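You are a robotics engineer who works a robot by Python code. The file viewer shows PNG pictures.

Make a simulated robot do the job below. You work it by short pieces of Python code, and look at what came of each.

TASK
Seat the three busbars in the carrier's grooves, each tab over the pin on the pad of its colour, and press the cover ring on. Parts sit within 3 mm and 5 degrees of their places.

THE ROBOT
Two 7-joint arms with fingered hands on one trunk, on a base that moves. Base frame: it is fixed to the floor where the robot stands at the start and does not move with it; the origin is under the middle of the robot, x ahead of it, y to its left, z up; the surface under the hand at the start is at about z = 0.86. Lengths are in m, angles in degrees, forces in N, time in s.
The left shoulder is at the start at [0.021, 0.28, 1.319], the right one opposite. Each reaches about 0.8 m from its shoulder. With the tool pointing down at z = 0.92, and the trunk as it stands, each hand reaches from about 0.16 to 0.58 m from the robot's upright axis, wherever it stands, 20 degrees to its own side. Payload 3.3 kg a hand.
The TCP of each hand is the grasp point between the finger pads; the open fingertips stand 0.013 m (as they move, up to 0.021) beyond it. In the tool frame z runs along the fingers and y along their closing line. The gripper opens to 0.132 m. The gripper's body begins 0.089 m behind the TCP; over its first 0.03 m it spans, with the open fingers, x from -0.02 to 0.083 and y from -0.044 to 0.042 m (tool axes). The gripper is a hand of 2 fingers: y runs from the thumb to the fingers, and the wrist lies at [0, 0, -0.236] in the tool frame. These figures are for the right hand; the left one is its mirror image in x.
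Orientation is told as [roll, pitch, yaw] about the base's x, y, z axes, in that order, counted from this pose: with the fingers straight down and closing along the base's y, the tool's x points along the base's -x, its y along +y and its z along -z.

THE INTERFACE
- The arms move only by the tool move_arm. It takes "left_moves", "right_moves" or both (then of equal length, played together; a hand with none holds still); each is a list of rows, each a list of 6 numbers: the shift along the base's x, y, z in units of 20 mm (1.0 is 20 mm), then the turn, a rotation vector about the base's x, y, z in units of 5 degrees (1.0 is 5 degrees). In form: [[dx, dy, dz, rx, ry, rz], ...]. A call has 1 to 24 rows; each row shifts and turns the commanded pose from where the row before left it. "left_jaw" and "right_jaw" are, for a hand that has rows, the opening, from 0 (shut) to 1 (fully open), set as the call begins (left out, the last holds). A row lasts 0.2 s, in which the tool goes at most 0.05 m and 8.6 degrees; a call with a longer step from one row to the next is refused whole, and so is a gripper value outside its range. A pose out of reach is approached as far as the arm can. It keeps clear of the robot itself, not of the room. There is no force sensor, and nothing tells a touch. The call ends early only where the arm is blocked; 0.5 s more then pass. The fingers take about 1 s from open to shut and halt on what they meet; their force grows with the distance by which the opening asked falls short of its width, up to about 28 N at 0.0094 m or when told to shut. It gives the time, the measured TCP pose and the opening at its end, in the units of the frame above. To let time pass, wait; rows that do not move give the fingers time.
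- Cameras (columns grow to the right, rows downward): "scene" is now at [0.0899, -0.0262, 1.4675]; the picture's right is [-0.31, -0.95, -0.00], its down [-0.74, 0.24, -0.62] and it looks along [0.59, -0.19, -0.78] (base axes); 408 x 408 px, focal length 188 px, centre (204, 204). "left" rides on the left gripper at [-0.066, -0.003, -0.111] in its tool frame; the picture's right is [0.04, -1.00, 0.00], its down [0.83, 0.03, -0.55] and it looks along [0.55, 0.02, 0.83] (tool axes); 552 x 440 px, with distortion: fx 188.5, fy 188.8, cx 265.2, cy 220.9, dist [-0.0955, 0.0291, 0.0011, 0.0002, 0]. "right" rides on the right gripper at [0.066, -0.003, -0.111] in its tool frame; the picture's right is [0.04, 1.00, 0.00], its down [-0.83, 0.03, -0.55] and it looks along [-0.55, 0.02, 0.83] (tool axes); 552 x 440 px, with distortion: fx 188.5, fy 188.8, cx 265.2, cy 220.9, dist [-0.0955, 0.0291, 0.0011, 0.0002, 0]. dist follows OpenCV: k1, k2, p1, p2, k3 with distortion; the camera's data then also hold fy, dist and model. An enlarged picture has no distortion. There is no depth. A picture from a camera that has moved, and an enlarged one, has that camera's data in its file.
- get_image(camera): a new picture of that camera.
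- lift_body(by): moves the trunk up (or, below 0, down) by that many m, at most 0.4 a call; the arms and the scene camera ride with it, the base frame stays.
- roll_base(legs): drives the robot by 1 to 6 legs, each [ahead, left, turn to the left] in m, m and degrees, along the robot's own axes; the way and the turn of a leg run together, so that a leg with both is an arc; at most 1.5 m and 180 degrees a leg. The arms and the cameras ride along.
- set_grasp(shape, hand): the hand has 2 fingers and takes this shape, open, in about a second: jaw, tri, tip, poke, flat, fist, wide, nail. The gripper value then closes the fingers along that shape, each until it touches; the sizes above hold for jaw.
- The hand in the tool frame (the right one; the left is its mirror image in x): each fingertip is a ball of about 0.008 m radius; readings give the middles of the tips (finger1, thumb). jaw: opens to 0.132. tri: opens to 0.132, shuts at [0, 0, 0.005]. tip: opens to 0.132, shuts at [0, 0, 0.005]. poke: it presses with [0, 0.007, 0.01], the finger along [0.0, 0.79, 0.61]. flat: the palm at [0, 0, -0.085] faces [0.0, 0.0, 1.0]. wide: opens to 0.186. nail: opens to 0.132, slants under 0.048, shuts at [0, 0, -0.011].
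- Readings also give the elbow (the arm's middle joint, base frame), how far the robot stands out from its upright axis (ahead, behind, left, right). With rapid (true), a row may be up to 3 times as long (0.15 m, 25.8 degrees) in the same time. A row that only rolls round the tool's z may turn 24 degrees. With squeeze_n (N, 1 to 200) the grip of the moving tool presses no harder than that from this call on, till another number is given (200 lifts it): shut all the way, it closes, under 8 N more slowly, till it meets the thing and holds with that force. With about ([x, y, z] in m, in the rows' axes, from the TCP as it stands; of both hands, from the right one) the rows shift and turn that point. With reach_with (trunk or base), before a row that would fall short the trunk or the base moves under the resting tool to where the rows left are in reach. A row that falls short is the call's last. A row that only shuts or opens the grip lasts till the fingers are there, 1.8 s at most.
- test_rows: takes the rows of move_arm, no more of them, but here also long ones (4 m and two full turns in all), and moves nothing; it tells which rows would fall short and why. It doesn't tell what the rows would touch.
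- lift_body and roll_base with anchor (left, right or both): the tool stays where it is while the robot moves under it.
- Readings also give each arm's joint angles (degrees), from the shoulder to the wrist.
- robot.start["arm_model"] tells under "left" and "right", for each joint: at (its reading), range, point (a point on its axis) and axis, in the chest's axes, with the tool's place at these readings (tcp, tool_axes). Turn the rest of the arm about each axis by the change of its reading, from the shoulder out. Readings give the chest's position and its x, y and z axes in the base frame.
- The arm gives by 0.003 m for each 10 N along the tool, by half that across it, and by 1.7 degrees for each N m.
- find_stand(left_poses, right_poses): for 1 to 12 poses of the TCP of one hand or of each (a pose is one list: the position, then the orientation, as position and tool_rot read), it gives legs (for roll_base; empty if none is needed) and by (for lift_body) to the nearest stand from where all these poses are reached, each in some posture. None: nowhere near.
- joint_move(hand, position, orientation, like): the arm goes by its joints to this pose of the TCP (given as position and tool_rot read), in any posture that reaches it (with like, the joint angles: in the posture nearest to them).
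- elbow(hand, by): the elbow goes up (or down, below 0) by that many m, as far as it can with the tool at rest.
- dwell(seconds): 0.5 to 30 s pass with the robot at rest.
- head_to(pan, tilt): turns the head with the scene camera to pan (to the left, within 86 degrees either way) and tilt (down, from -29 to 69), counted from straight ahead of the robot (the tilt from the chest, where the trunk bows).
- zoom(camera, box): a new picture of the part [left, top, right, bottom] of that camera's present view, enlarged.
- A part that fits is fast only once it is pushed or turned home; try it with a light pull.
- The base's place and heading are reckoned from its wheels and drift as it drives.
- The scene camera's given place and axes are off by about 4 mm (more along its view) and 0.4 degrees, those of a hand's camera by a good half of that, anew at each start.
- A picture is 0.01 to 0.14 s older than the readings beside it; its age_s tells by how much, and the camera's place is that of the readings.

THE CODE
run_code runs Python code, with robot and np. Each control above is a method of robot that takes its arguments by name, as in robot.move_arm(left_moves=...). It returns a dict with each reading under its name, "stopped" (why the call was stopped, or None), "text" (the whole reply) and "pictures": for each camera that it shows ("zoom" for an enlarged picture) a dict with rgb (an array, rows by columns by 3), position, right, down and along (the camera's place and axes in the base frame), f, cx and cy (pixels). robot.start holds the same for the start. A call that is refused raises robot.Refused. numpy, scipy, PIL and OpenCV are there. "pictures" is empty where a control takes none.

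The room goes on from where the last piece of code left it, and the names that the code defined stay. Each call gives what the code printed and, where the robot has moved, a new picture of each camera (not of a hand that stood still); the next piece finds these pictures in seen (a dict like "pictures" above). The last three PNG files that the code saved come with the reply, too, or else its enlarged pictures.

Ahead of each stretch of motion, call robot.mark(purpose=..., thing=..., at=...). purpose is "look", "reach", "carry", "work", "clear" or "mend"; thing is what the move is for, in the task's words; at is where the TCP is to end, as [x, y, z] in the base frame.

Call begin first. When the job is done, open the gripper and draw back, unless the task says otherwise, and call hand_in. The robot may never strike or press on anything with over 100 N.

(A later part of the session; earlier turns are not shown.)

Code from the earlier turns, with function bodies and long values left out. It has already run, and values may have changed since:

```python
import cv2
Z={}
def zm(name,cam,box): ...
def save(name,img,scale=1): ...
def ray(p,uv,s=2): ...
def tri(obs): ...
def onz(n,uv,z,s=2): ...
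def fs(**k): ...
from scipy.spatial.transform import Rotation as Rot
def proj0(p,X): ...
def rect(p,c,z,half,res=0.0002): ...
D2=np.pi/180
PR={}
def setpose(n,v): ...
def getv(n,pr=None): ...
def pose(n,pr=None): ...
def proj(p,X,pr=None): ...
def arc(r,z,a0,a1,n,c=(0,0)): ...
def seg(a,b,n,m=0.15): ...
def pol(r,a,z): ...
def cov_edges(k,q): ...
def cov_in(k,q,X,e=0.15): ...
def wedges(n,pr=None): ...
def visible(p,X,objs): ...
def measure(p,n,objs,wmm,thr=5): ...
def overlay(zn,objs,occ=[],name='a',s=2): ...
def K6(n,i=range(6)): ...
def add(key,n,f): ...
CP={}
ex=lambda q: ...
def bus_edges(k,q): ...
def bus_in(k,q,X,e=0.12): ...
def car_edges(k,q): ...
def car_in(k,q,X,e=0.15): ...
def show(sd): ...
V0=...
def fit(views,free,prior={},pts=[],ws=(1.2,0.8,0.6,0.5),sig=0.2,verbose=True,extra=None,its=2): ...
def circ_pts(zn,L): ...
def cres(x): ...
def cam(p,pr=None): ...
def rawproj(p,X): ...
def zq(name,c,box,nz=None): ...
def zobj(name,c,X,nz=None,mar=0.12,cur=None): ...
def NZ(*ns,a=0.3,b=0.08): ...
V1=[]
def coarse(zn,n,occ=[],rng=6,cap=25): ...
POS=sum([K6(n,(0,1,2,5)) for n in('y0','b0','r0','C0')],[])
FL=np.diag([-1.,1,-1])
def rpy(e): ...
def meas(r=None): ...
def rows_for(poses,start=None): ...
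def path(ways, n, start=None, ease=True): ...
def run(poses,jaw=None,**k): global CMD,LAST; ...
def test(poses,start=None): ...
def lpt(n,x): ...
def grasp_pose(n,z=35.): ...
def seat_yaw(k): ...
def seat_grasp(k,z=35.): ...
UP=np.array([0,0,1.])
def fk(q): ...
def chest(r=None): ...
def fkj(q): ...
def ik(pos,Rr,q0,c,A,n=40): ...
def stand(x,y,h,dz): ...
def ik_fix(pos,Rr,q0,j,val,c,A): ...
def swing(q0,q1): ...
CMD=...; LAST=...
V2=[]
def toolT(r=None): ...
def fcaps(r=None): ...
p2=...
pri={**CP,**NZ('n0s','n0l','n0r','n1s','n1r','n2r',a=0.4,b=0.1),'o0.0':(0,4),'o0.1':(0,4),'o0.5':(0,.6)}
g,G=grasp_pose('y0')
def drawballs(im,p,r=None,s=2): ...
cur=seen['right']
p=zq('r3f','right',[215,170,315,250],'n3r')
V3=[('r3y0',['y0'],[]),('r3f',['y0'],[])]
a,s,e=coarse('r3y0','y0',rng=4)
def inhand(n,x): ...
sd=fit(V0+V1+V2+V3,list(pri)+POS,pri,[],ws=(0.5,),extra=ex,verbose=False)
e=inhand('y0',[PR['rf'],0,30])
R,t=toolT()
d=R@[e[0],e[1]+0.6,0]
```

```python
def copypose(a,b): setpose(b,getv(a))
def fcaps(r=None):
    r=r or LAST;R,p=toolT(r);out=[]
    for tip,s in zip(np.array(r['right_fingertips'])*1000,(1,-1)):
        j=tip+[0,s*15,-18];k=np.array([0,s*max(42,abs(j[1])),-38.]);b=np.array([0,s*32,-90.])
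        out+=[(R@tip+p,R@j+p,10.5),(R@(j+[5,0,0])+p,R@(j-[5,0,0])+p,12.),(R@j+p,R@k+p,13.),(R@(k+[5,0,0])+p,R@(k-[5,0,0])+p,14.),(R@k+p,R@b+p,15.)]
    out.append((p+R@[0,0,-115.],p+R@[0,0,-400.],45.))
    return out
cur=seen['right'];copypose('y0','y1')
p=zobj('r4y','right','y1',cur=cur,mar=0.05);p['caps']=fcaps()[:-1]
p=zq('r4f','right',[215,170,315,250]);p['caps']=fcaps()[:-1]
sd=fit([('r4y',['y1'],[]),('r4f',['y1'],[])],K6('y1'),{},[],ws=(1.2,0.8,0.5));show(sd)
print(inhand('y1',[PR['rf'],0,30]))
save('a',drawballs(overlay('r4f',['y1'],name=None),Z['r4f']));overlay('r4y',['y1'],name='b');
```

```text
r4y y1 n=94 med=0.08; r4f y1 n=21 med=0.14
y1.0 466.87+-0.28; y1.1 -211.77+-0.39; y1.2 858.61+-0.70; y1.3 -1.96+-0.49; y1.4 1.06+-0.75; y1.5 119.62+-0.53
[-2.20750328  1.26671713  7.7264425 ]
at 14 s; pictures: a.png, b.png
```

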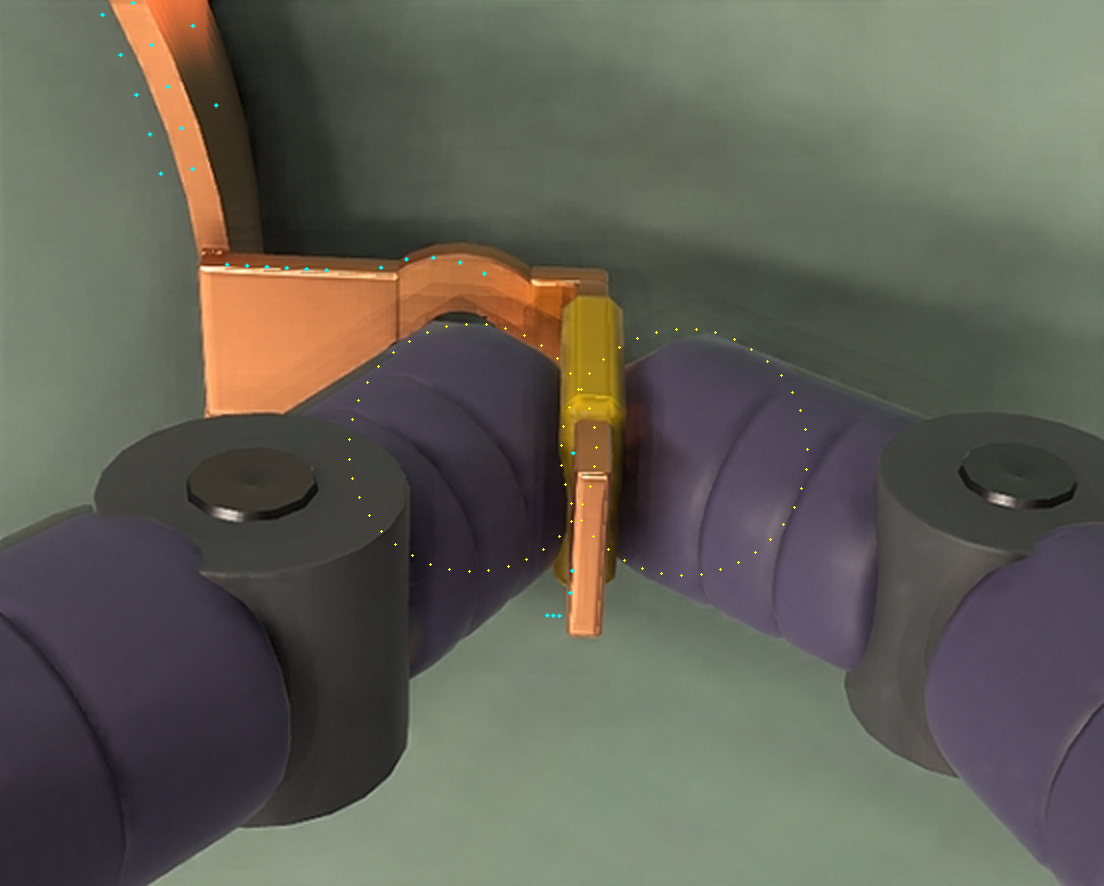

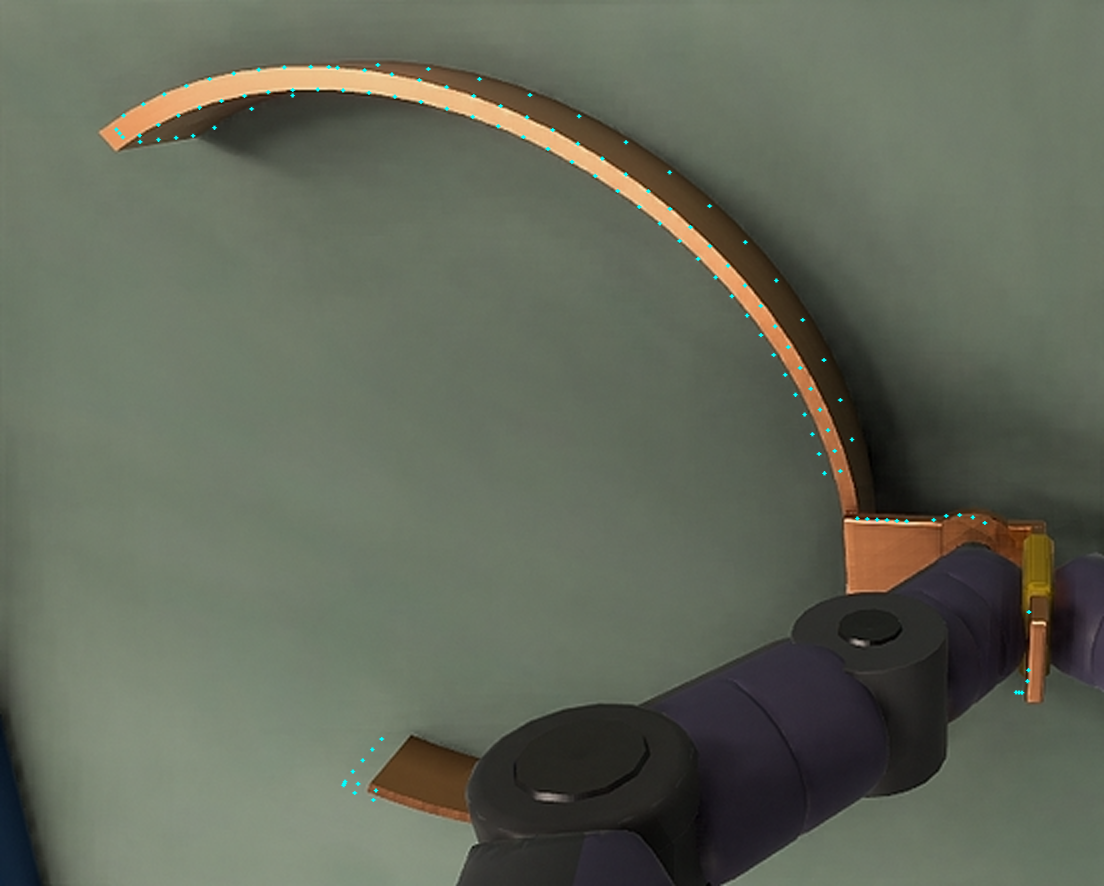

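```python
copypose('y0','y1')
a,s,e=coarse('r4y','y1',rng=4);print(s,e)
sd=fit([],K6('y1',(0,1,5)),{},a,ws=(0,))
sd=fit([('r4y',['y1'],[]),('r4f',['y1'],[])],K6('y1'),{},[],ws=(0.8,0.5));show(sd)
def grab(n):
    R,t=toolT();Rn,tn=pose(n);return R.T@Rn,R.T@(tn-t)
def put(n,H,T=None):
    R,t=T or toolT();setpose(n,np.r_[R@H[1]+t,Rot.from_matrix(R@H[0]).as_euler('xyz',degrees=True)])
HY=grab('y1');print(inhand('y1',[PR['rf'],0,30]))
s_,S_=seat_grasp('y')
robot.mark(purpose='carry',thing='yellow busbar',at=(s_/1000).tolist())
r=run(path([(CMD[0]+50*UP,CMD[1])],6))
```

```text
[ 2.   -0.25] 20.036735886370487
  r4y y1 n=129 med=0.03; r4f y1 n=39 med=0.05
y1.0 464.76+-0.10; y1.1 -209.79+-0.12; y1.2 861.10+-0.34; y1.3 0.11+-0.33; y1.4 -0.57+-0.22; y1.5 121.37+-0.15
[0.01234313 3.22668421 2.89294253]
t 15.6 stopped None pos [ 424.9 -141.3  945.7] rot [0.1, 0.0, 31.3] err [1.4 0.8 0.9] [0.09 0.05 0.01] w 0.0022 tips [[-0.0001, 0.0095, 0.0043], [-0.0006, -0.0041, 0.003]] J [99.6, 39.9, -119.9, 113.2, -65.2, -2.6, 60.8]
at 16 s; pictures: scene, right
```

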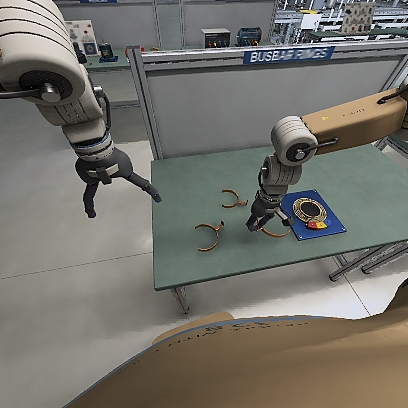

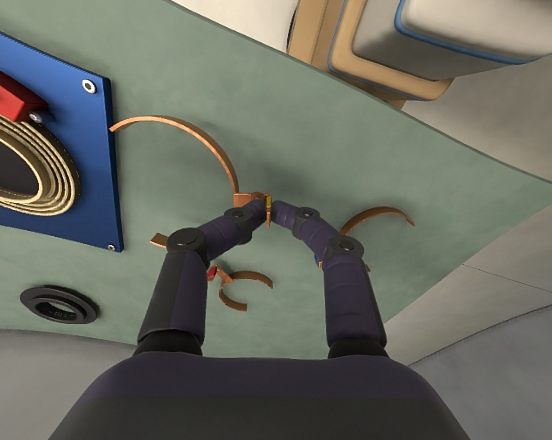

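```python
def Hrep(H):
    # busbar axes relative to the ideal grip (busbar x = tool y, busbar z = -tool z)
    I=np.array([[0,1,0],[1,0,0],[0,0,-1.]]);return np.round(Rot.from_matrix(I.T@H[0]).as_euler('xyz',degrees=True),2),np.round(H[0]@[PR['rf'],0,30]+H[1],2)
def held(n,H,tag,occ=[]):
    put(n,H);cur=robot.get_image(camera='right')['pictures']['right']
    p=zobj('r'+tag,'right',n,cur=cur,mar=0.06);p['caps']=fcaps()[:-1]
    p=zq('r'+tag+'f','right',[215,170,315,250]);p['caps']=fcaps()[:-1]
    return [('r'+tag,[n],occ),('r'+tag+'f',[n],occ)]
V=held('y1',HY,'5')
sd=fit(V,K6('y1'),{},[],ws=(1.5,1.2,0.8,0.5));show(sd)
print(Hrep(HY));HY=grab('y1');print(Hrep(HY))
p=zobj('s5','scene','y1',cur=seen['scene'],mar=.15);p['caps']=fcaps()
overlay('r5f',['y1'],name='a');overlay('r5',['y1'],name='b');overlay('s5',['y1'],name='c');
```

```text
r5 y1 n=128 med=0.03; r5f y1 n=42 med=0.04
y1.0 465.24+-0.14; y1.1 -207.99+-0.17; y1.2 909.58+-0.37; y1.3 -0.17+-0.33; y1.4 -1.55+-0.31; y1.5 121.38+-0.22
(array([ 0.01, -0.47,  0.07]), array([0.01, 3.23, 2.89]))
(array([-0.17, -1.45,  0.08]), array([0.38, 3.16, 3.92]))
at 16 s; pictures: a.png, b.png, c.png
```

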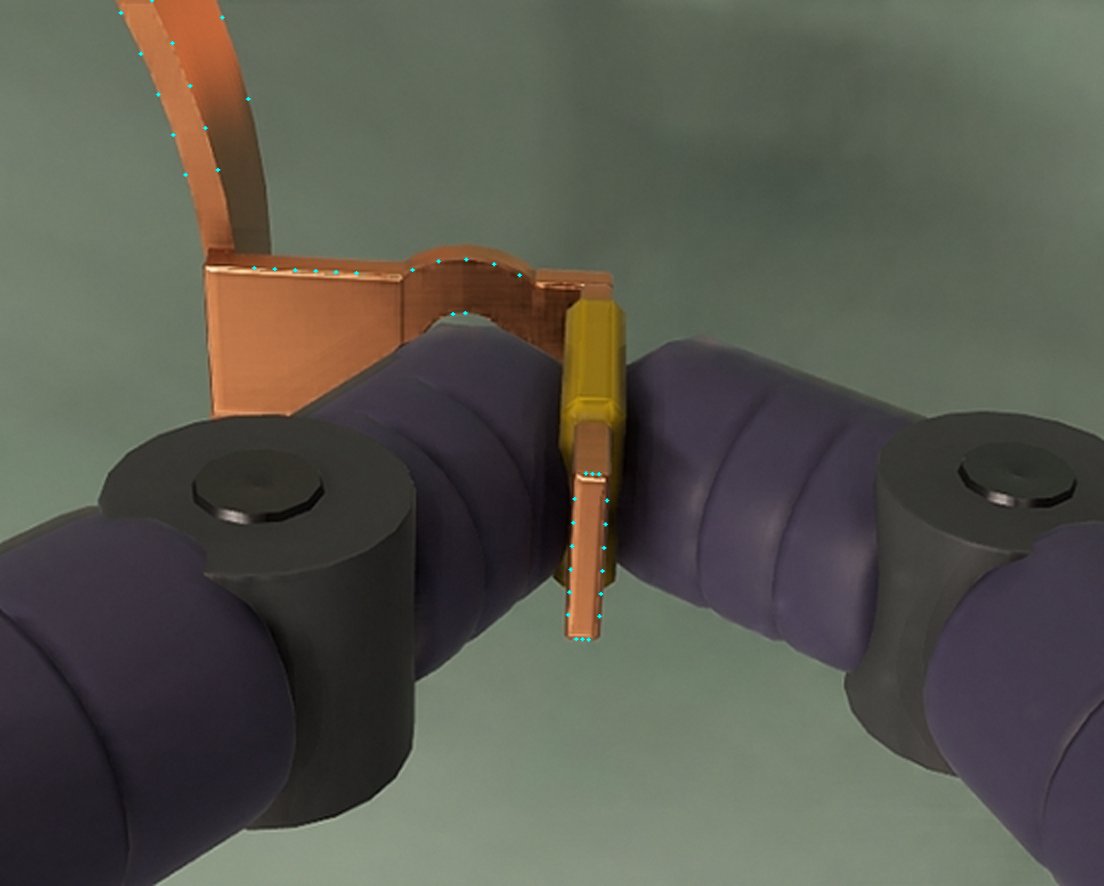

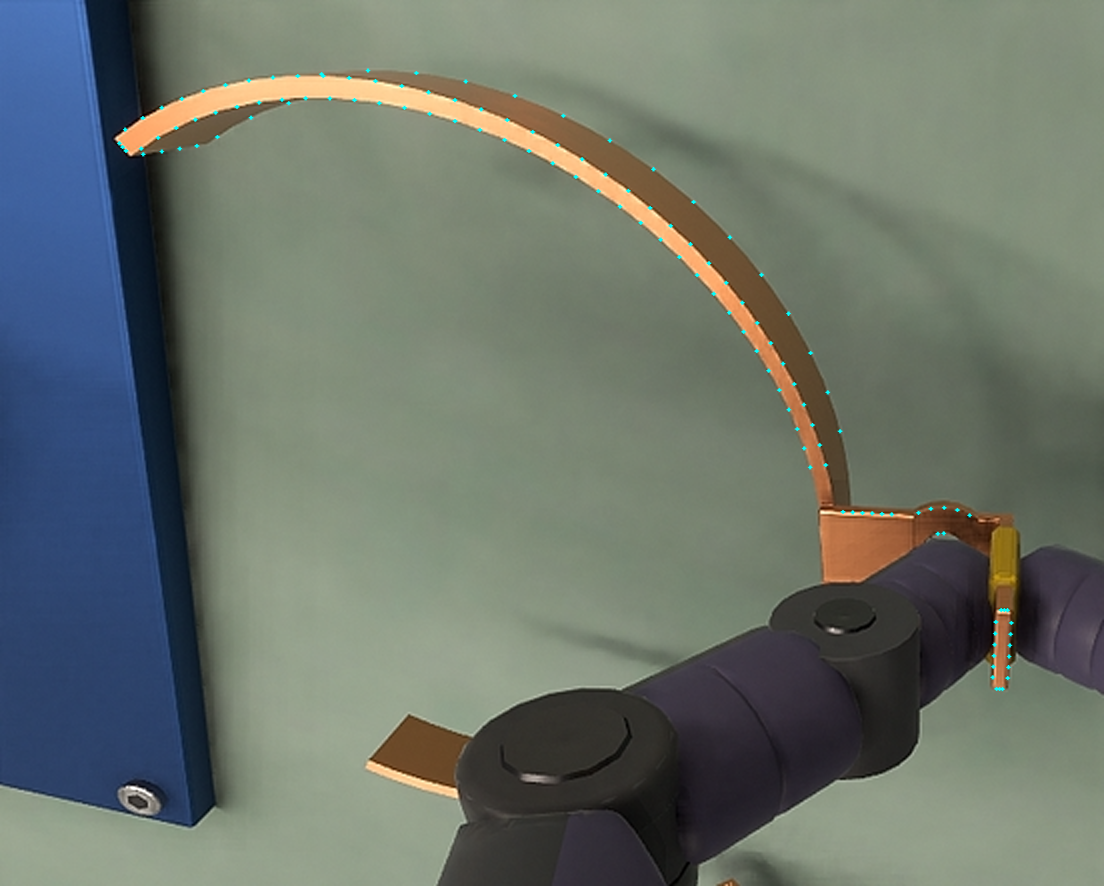

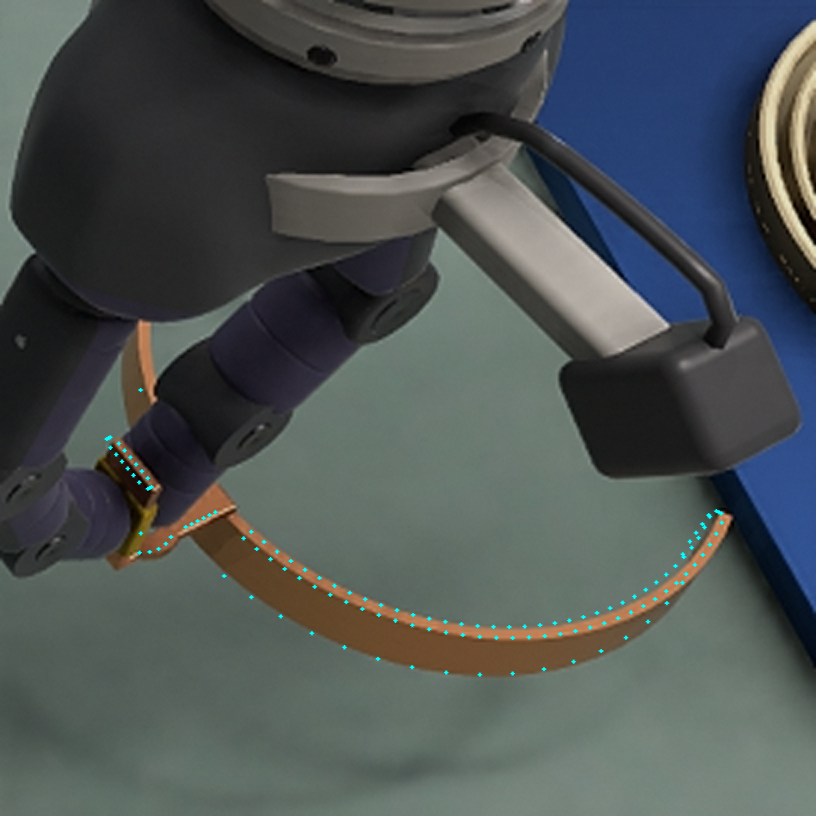

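```python
def seat_pose(k,dz=0,C='C0'):
    Rc,tc=pose(C);return Rc@Rot.from_euler('z',{'y':0,'b':25,'r':-25}[k],degrees=True).as_matrix(),tc+(PR['pz']-PR['h']+dz)*UP
def tool_for(B,H):
    R=B[0]@H[0].T;return B[1]-R@H[1],Rot.from_matrix(R@FL)
hp,hR=tool_for(seat_pose('y',15.5),HY);print(hp,hR.as_euler('xyz',degrees=True))
ps=path([(CMD[0]+[0,-60,12],CMD[1]*rpy([0,0,20])),(hp+45*UP,hR),(hp+32*UP,hR),(hp,hR)],18)
for q,Q in ps:
    R=Q.as_matrix()@FL;b=R@HY[1]+q;print(np.round(b),round(np.hypot(b[0]-PR['C0.0'],b[1]-PR['C0.1'])),end=' | ')
print();test(ps)
robot.mark(purpose='carry',thing='yellow busbar',at=((hp-15.5*UP)/1000).tolist())
r=run(ps)
```

```text
[ 474.90377486 -388.24025001  923.29154794] [ -1.44994657   0.16538285 104.33572552]
[ 467. -215.  910.] 175 | [ 473. -225.  912.] 164 | [ 481. -237.  915.] 150 | [ 490. -251.  917.] 132 | [ 501. -268.  919.] 113 | [ 512. -285.  921.] 93 | [ 522. -301.  923.] 74 | [ 530. -317.  923.] 56 | [ 537. -331.  923.] 40 | [ 542. -343.  922.] 28 | [ 546. -352.  920.] 17 | [ 548. -359.  917.] 10 | [ 550. -364.  913.] 5 | [ 551. -367.  908.] 2 | [ 551. -368.  903.] 1 | [ 551. -369.  898.] 0 | [ 551. -369.  893.] 0 | [ 551. -369.  889.] 0 | 
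every row is in reach
right fingertips at the last pose, as now bent (base frame): [[0.466, -0.391, 0.919], [0.48, -0.387, 0.92]]
t 19.5 stopped None pos [ 475.8 -389.   923.4] rot [-1.5, 0.2, 104.1] err [ 0.9 -0.8  0.1] [-0.02 -0.06 -0.24] w 0.0022 tips [[-0.0001, 0.0095, 0.0043], [-0.0006, -0.0041, 0.003]] J [106.0, 77.2, -129.7, 96.6, -64.0, -0.4, -64.3]
at 20 s; pictures: scene, right
```

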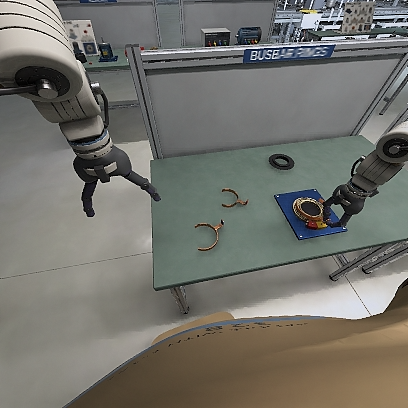

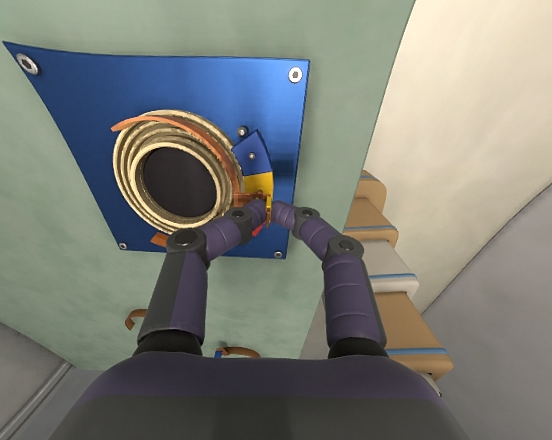

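```python
def hover(n,H,tag,occ=[],rng=4):
    put(n,H);cr=robot.get_image(camera='right')['pictures']['right'];cs=robot.get_image(camera='scene')['pictures']['scene']
    X=np.vstack([wedges(n)[0],wedges('C0')[0]]);nr,ns=f'n{tag}r',f'n{tag}s'
    p=zobj('r'+tag,'right',X,nz=nr,cur=cr,mar=0.03);p['caps']=fcaps()[:-1]
    p=zq('r'+tag+'f','right',[215,150,315,240],nr);p['caps']=fcaps()[:-1]
    p=zobj('s'+tag,'scene',X,nz=ns,cur=cs,mar=0.06);p['caps']=fcaps()
    # first the cameras on the carrier, with the held part riding on the hand camera
    for zn,nz in(('r'+tag,nr),('s'+tag,ns)):
        a,s,e=coarse(zn,'C0',[n]+occ,rng=rng);print(zn,'shift',np.round(s,1),round(float(e),1))
        R0,o0=cam(Z[zn])
        fit([],K6(nz),NZ(nz,a=1,b=.2),a,ws=(0,));fit([(zn,['C0'],[n]+occ)],K6(nz),NZ(nz,a=1,b=.3),ws=(.8,.5),verbose=False)
        if zn[0]=='r':
            R1,o1=cam(Z[zn]);Rn,tn=pose(n);M=R1@R0.T
            setpose(n,np.r_[M@(tn-o0)+o1,Rot.from_matrix(M@Rn).as_euler('xyz',degrees=True)])
    V=[('r'+tag,[n,'C0'],occ),('r'+tag+'f',[n,'C0'],occ),('s'+tag,[n,'C0'],occ)]
    pr=NZ(nr,ns,a=1.,b=.25)
    sd=fit(V,K6(n)+list(pr),pr,ws=(1.0,.7,.5,.4));show({k:v for k,v in sd.items() if k.startswith(n)})
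    rel(n);return V
def rel(n,C='C0'):
    k=n[0];Rs,ts=seat_pose(k,C=C);Rn,tn=pose(n);Rr=Rs.T@Rn;tr=Rs.T@(tn-ts)
    print(' vs seat: centre',np.round(tr,2),'rot',np.round(Rot.from_matrix(Rr).as_euler('xyz',degrees=True),2),'hole',np.round(Rr@[73,0,13.5]+tr-[73,0,13.5],2))
    A=np.linspace(-PR['Hm'+k],PR['Hp'+k],7);Y=np.array([pol(PR['R'+k],a,0) for a in A])@Rr.T+tr
    print(' radial err',np.round(np.hypot(Y[:,0],Y[:,1])-PR['R'+k],2),'height',np.round(Y[:,2],1))
PR.update(w1=47,w2=53,w3=59.5,ho=40,pinz=11)
V6=hover('y1',HY,'6')
overlay('r6',['y1','C0'],name='a');overlay('r6f',['y1','C0'],name='b');overlay('s6',['y1','C0'],name='c');
```

```text
r6 shift [1.8 2. ] 22.8
s6 shift [0. 0.] 23.6
  r6 y1 n=69 med=0.19; r6 C0 n=170 med=0.03; r6f y1 n=33 med=0.17; r6f C0 n=57 med=0.03; s6 y1 n=137 med=0.08; s6 C0 n=212 med=0.05
y1.0 555.16+-0.10; y1.1 -371.54+-0.09; y1.2 887.44+-0.13; y1.3 0.12+-0.12; y1.4 -0.52+-0.11; y1.5 -165.94+-0.09
 vs seat: centre [-2.99  3.41 13.65] rot [ 0.12 -0.52 -0.36] hole [-3.12  2.93 14.3 ]
 radial err [-1.26 -3.81 -4.49 -2.91  0.05  2.93  4.45] height [13.3 13.6 14.  14.2 14.1 13.9 13.5]
at 20 s; pictures: a.png, b.png, c.png
```

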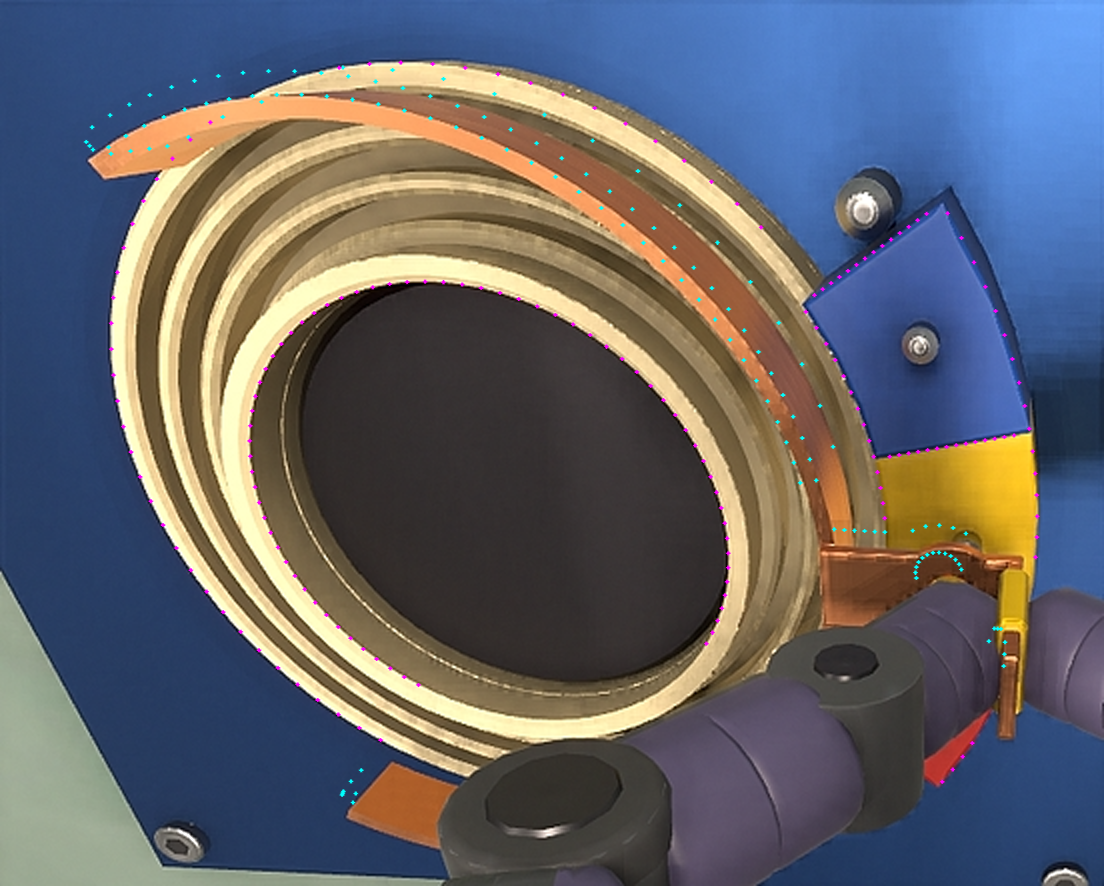

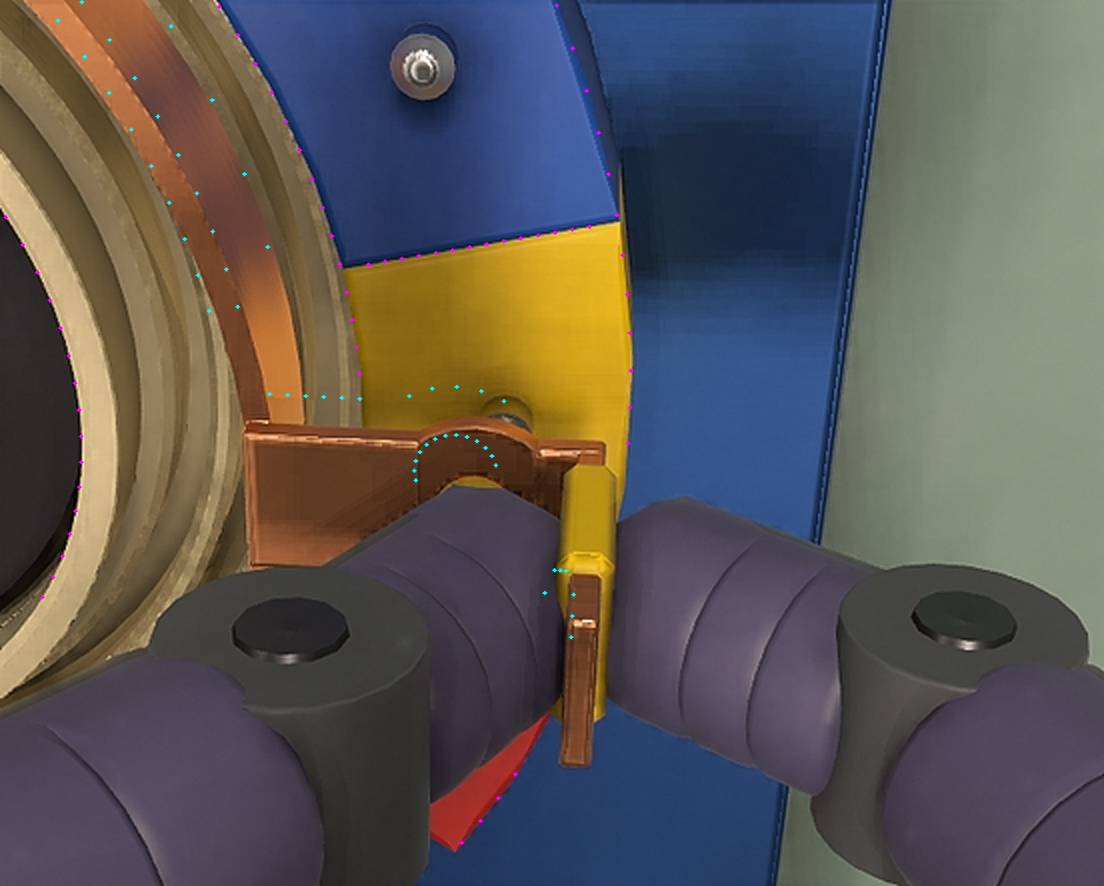

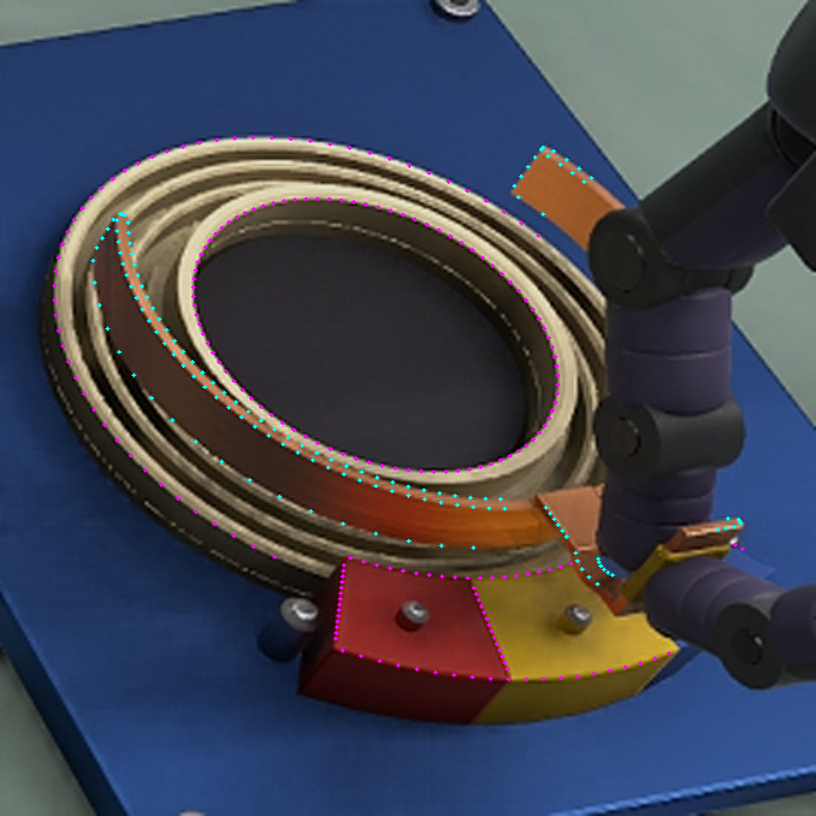

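```python
print(np.round(getv('n6r'),2),np.round(getv('n6s'),2))
def ride(n,H,zn):
    p=Z[zn];q={k:v for k,v in p.items() if k!='nz'};R0,o0=cam(q);R1,o1=cam(p);M=R1@R0.T;R,t=toolT()
    put(n,H,(M@R,M@(t-o0)+o1))
ride('y1',HY,'r6');rel('y1')
overlay('r6',['y1','C0'],name='a')
fit([('r6',['y1'],['C0']),('r6f',['y1'],['C0'])],K6('y1'),{},ws=(1.,.7,.5));rel('y1')
overlay('r6',['y1','C0'],name='b');overlay('s6',['y1','C0'],name='c');
```

```text
[-1.18 -1.66 -0.31  0.06 -0.08 -0.19] [ 0.21  0.07  0.25  0.03 -0.01  0.03]
 vs seat: centre [-2.26  2.8  15.24] rot [ 0.09  0.22 -0.12] hole [-2.21  2.63 14.96]
 radial err [-1.18 -3.12 -3.53 -2.2   0.18  2.42  3.56] height [15.3 15.1 15.  15.  15.1 15.3 15.4]
  r6 y1 n=75 med=0.16; r6f y1 n=39 med=0.11
 vs seat: centre [-0.59  3.11 20.02] rot [-1.49 -1.5   1.92] hole [-1.02  5.89 21.92]
 radial err [-2.43 -3.19 -2.38 -0.41  1.7   2.99  2.93] height [20.5 21.7 22.1 21.5 20.2 18.8 18. ]
at 20 s; pictures: a.png, b.png, c.png
```

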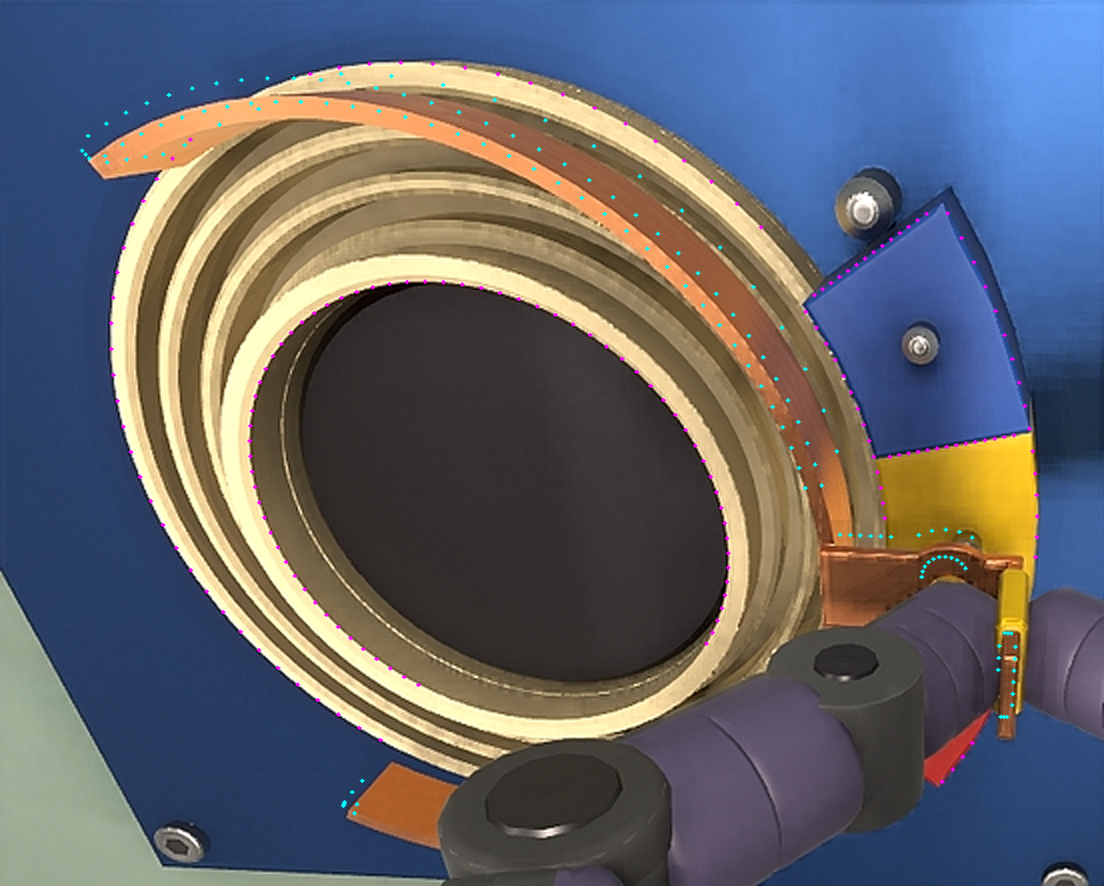

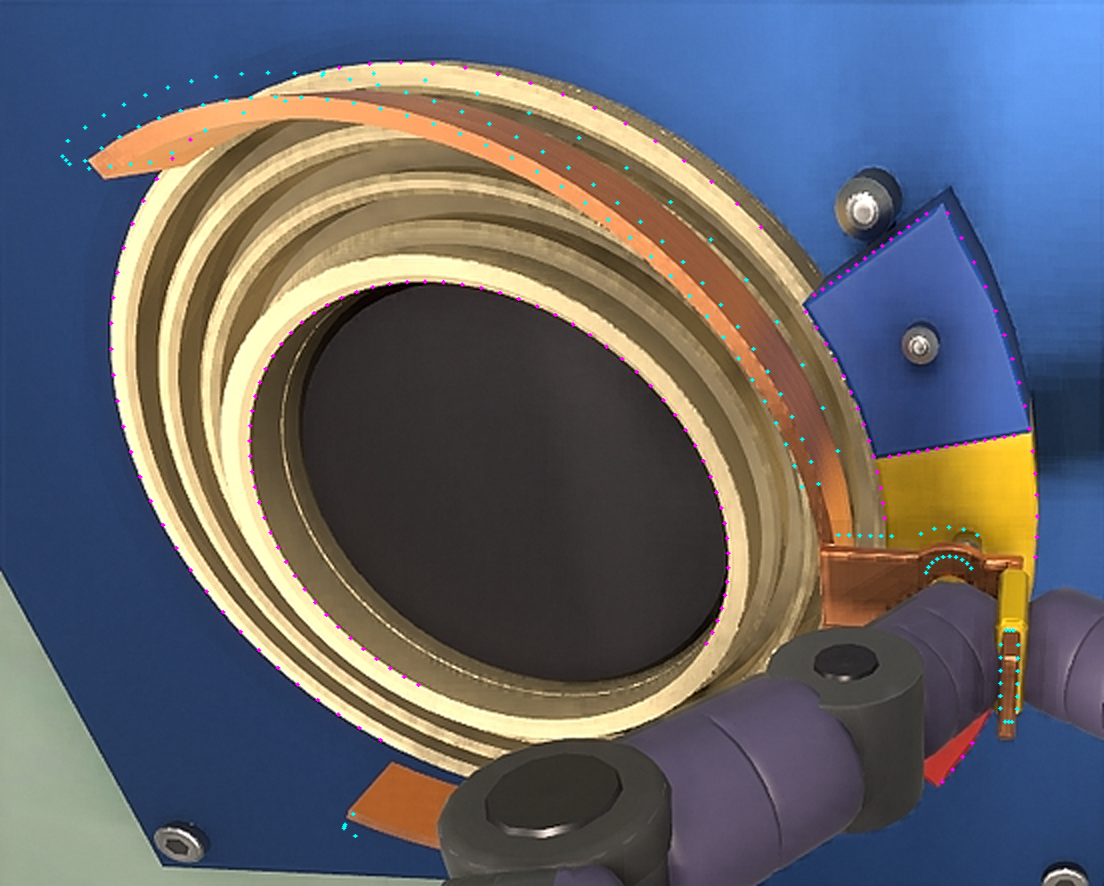

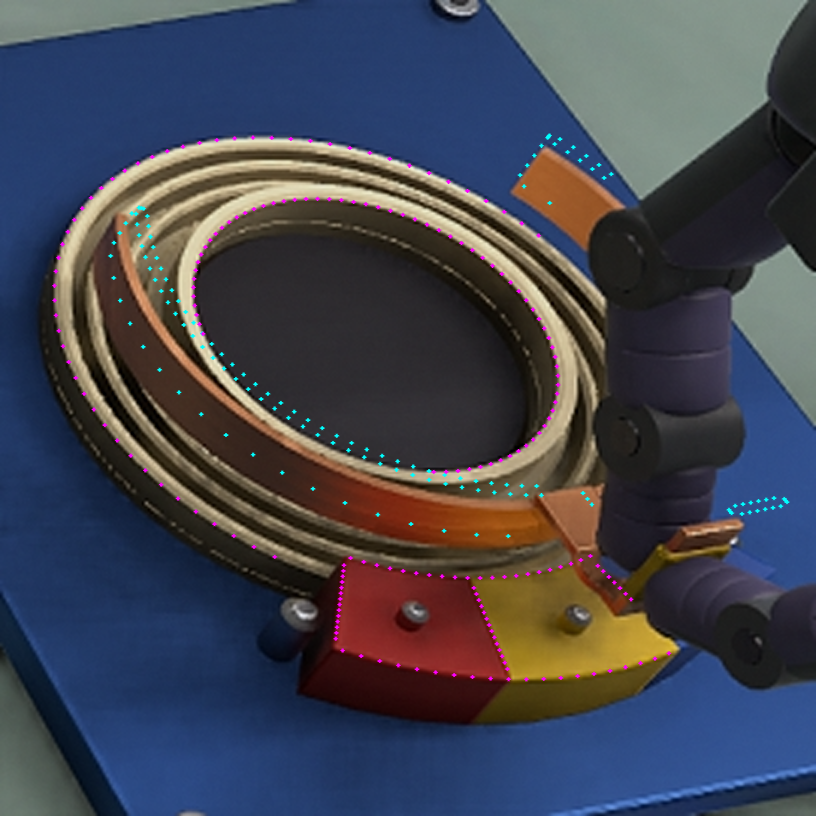

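```python
def camintool(p,r):
    R,t=toolT(r);Rc=np.stack([p['right'],p['down'],p['along']],1)
    return np.round(R.T@(np.array(p['position'])*1000-t),2),np.round(Rot.from_matrix(R.T@Rc).as_rotvec()/D2,2)
print('start',camintool(robot.start['pictures']['right'],robot.start))
print('r6',camintool(Z['r6'],LAST),Z['r6']['position'],Z['r6']['age_s'])
print('seen',camintool(seen['right'],LAST),seen['right']['position'])
print('last',LAST['pictures'].keys(),[ (camintool(LAST['pictures']['right'],LAST)) if 'right' in LAST['pictures'] else None])
g_=robot.get_image(camera='right');print(g_.keys(),g_['text'])
print(camintool(g_['pictures']['right'],LAST))
```

```text
start (array([  65.79,   -3.42, -110.71]), array([-26.59, -25.66,  84.82]))
r6 (array([  65.  ,   -1.11, -111.08]), array([-26.68, -25.5 ,  85.04])) [ 0.4898 -0.4521  1.0347] 0.031
seen (array([  65.  ,   -1.11, -111.08]), array([-26.68, -25.5 ,  85.04])) [ 0.4898 -0.4521  1.0347]
last dict_keys([]) [None]
dict_keys(['stopped', 'text', 'taken', 'pictures']) taken
(array([  65.  ,   -1.11, -111.08]), array([-26.68, -25.5 ,  85.04]))
at 20 s; pictures: none, as the robot has not moved
```

```python
R_,t_=toolT(robot.start);p_=robot.start['pictures']['right']
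CR=R_.T@np.stack([p_['right'],p_['down'],p_['along']],1);U,_,Vt=np.linalg.svd(CR);CR=U@Vt;CT=R_.T@(np.array(p_['position'])*1000-t_)
def picT(p,withnz=False):
    q={k:v for k,v in p.items() if k!='nz'};q['cam']='right'
    Rc=np.stack([p['right'],p['down'],p['along']],1);U,_,Vt=np.linalg.svd(Rc);R=U@Vt@CR.T;t=np.array(p['position'])*1000-R@CT
    if withnz:
        R0,o0=cam(q);R1,o1=cam(p);M=R1@R0.T;return M@R,M@(t-o0)+o1
    return R,t
def grabp(n,zn):
    R,t=picT(Z[zn],True);Rn,tn=pose(n);return R.T@Rn,R.T@(tn-t)
def ride(n,H,zn): put(n,H,picT(Z[zn],True))
ride('y1',HY,'r5');a,s,e=coarse('r5','y1',rng=4);print(s)
fit([],K6('y1',(0,1,2)),{'y1.2':(PR['y1.2'],1)},a,ws=(0,))
fit([('r5',['y1'],[]),('r5f',['y1'],[])],K6('y1'),{},ws=(1.,.7,.5));HY=grabp('y1','r5');print(Hrep(HY))
ride('y1',HY,'r6');rel('y1')
fit([('r6',['y1'],['C0']),('r6f',['y1'],['C0'])],K6('y1'),{},ws=(.8,.6,.5));rel('y1');print(Hrep(grabp('y1','r6')))
pr=NZ('n6r','n6s',a=1.,b=.25)
sd=fit(V6,K6('y1')+list(pr),pr,ws=(.8,.6,.5,.4));rel('y1');print(Hrep(grabp('y1','r6')),np.round(getv('n6r'),2),np.round(getv('n6s'),2))
print('tool by picture',picT(Z['r6'])[1],picT(Z['r6'],True)[1],'cmd',CMD[0])
overlay('r6',['y1','C0'],name='a');overlay('r6f',['y1','C0'],name='b');overlay('s6',['y1','C0'],name='c');
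```

```text
[-2.   1.5]
  r5 y1 n=128 med=0.03; r5f y1 n=42 med=0.04
(array([-0.34, -1.28, -0.07]), array([-1.04,  1.21,  2.54]))
 vs seat: centre [-1.59  1.08 16.85] rot [-0.02  0.19 -0.41] hole [-1.55  0.55 16.61]
 radial err [-0.09 -1.31 -1.91 -1.59 -0.51  0.8   1.73] height [17.  16.8 16.7 16.7 16.7 16.8 16.9]
  r6 y1 n=129 med=0.05; r6f y1 n=52 med=0.05
 vs seat: centre [-1.37  1.14 16.23] rot [ 0.01 -0.44 -0.37] hole [-1.48  0.67 16.79]
 radial err [-0.26 -1.34 -1.78 -1.37 -0.3   0.9   1.67] height [16.  16.3 16.6 16.7 16.6 16.3 16. ]
(array([-0.31, -1.9 , -0.02]), array([-0.92,  1.1 ,  2.27]))
  r6 y1 n=128 med=0.05; r6 C0 n=175 med=0.03; r6f y1 n=52 med=0.06; r6f C0 n=59 med=0.03; s6 y1 n=148 med=0.06; s6 C0 n=211 med=0.05
 vs seat: centre [-1.35  1.14 16.31] rot [-0.13 -0.5  -0.37] hole [-1.47  0.7  16.95]
 radial err [-0.27 -1.33 -1.76 -1.34 -0.29  0.9   1.66] height [16.2 16.5 16.8 16.8 16.6 16.3 15.9]
(array([-0.43, -1.94, -0.01]), array([-0.86,  1.1 ,  2.14])) [-1.23 -1.72 -0.36  0.03 -0.06 -0.18] [ 0.09 -0.   -0.11  0.03 -0.01  0.03]
tool by picture [ 473.15706855 -388.9766289   923.63770732] [ 474.99134738 -390.20758992  922.98867363] cmd [ 474.90377486 -388.24025001  923.29154794]
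at 20 s; pictures: a.png, b.png, c.png
```

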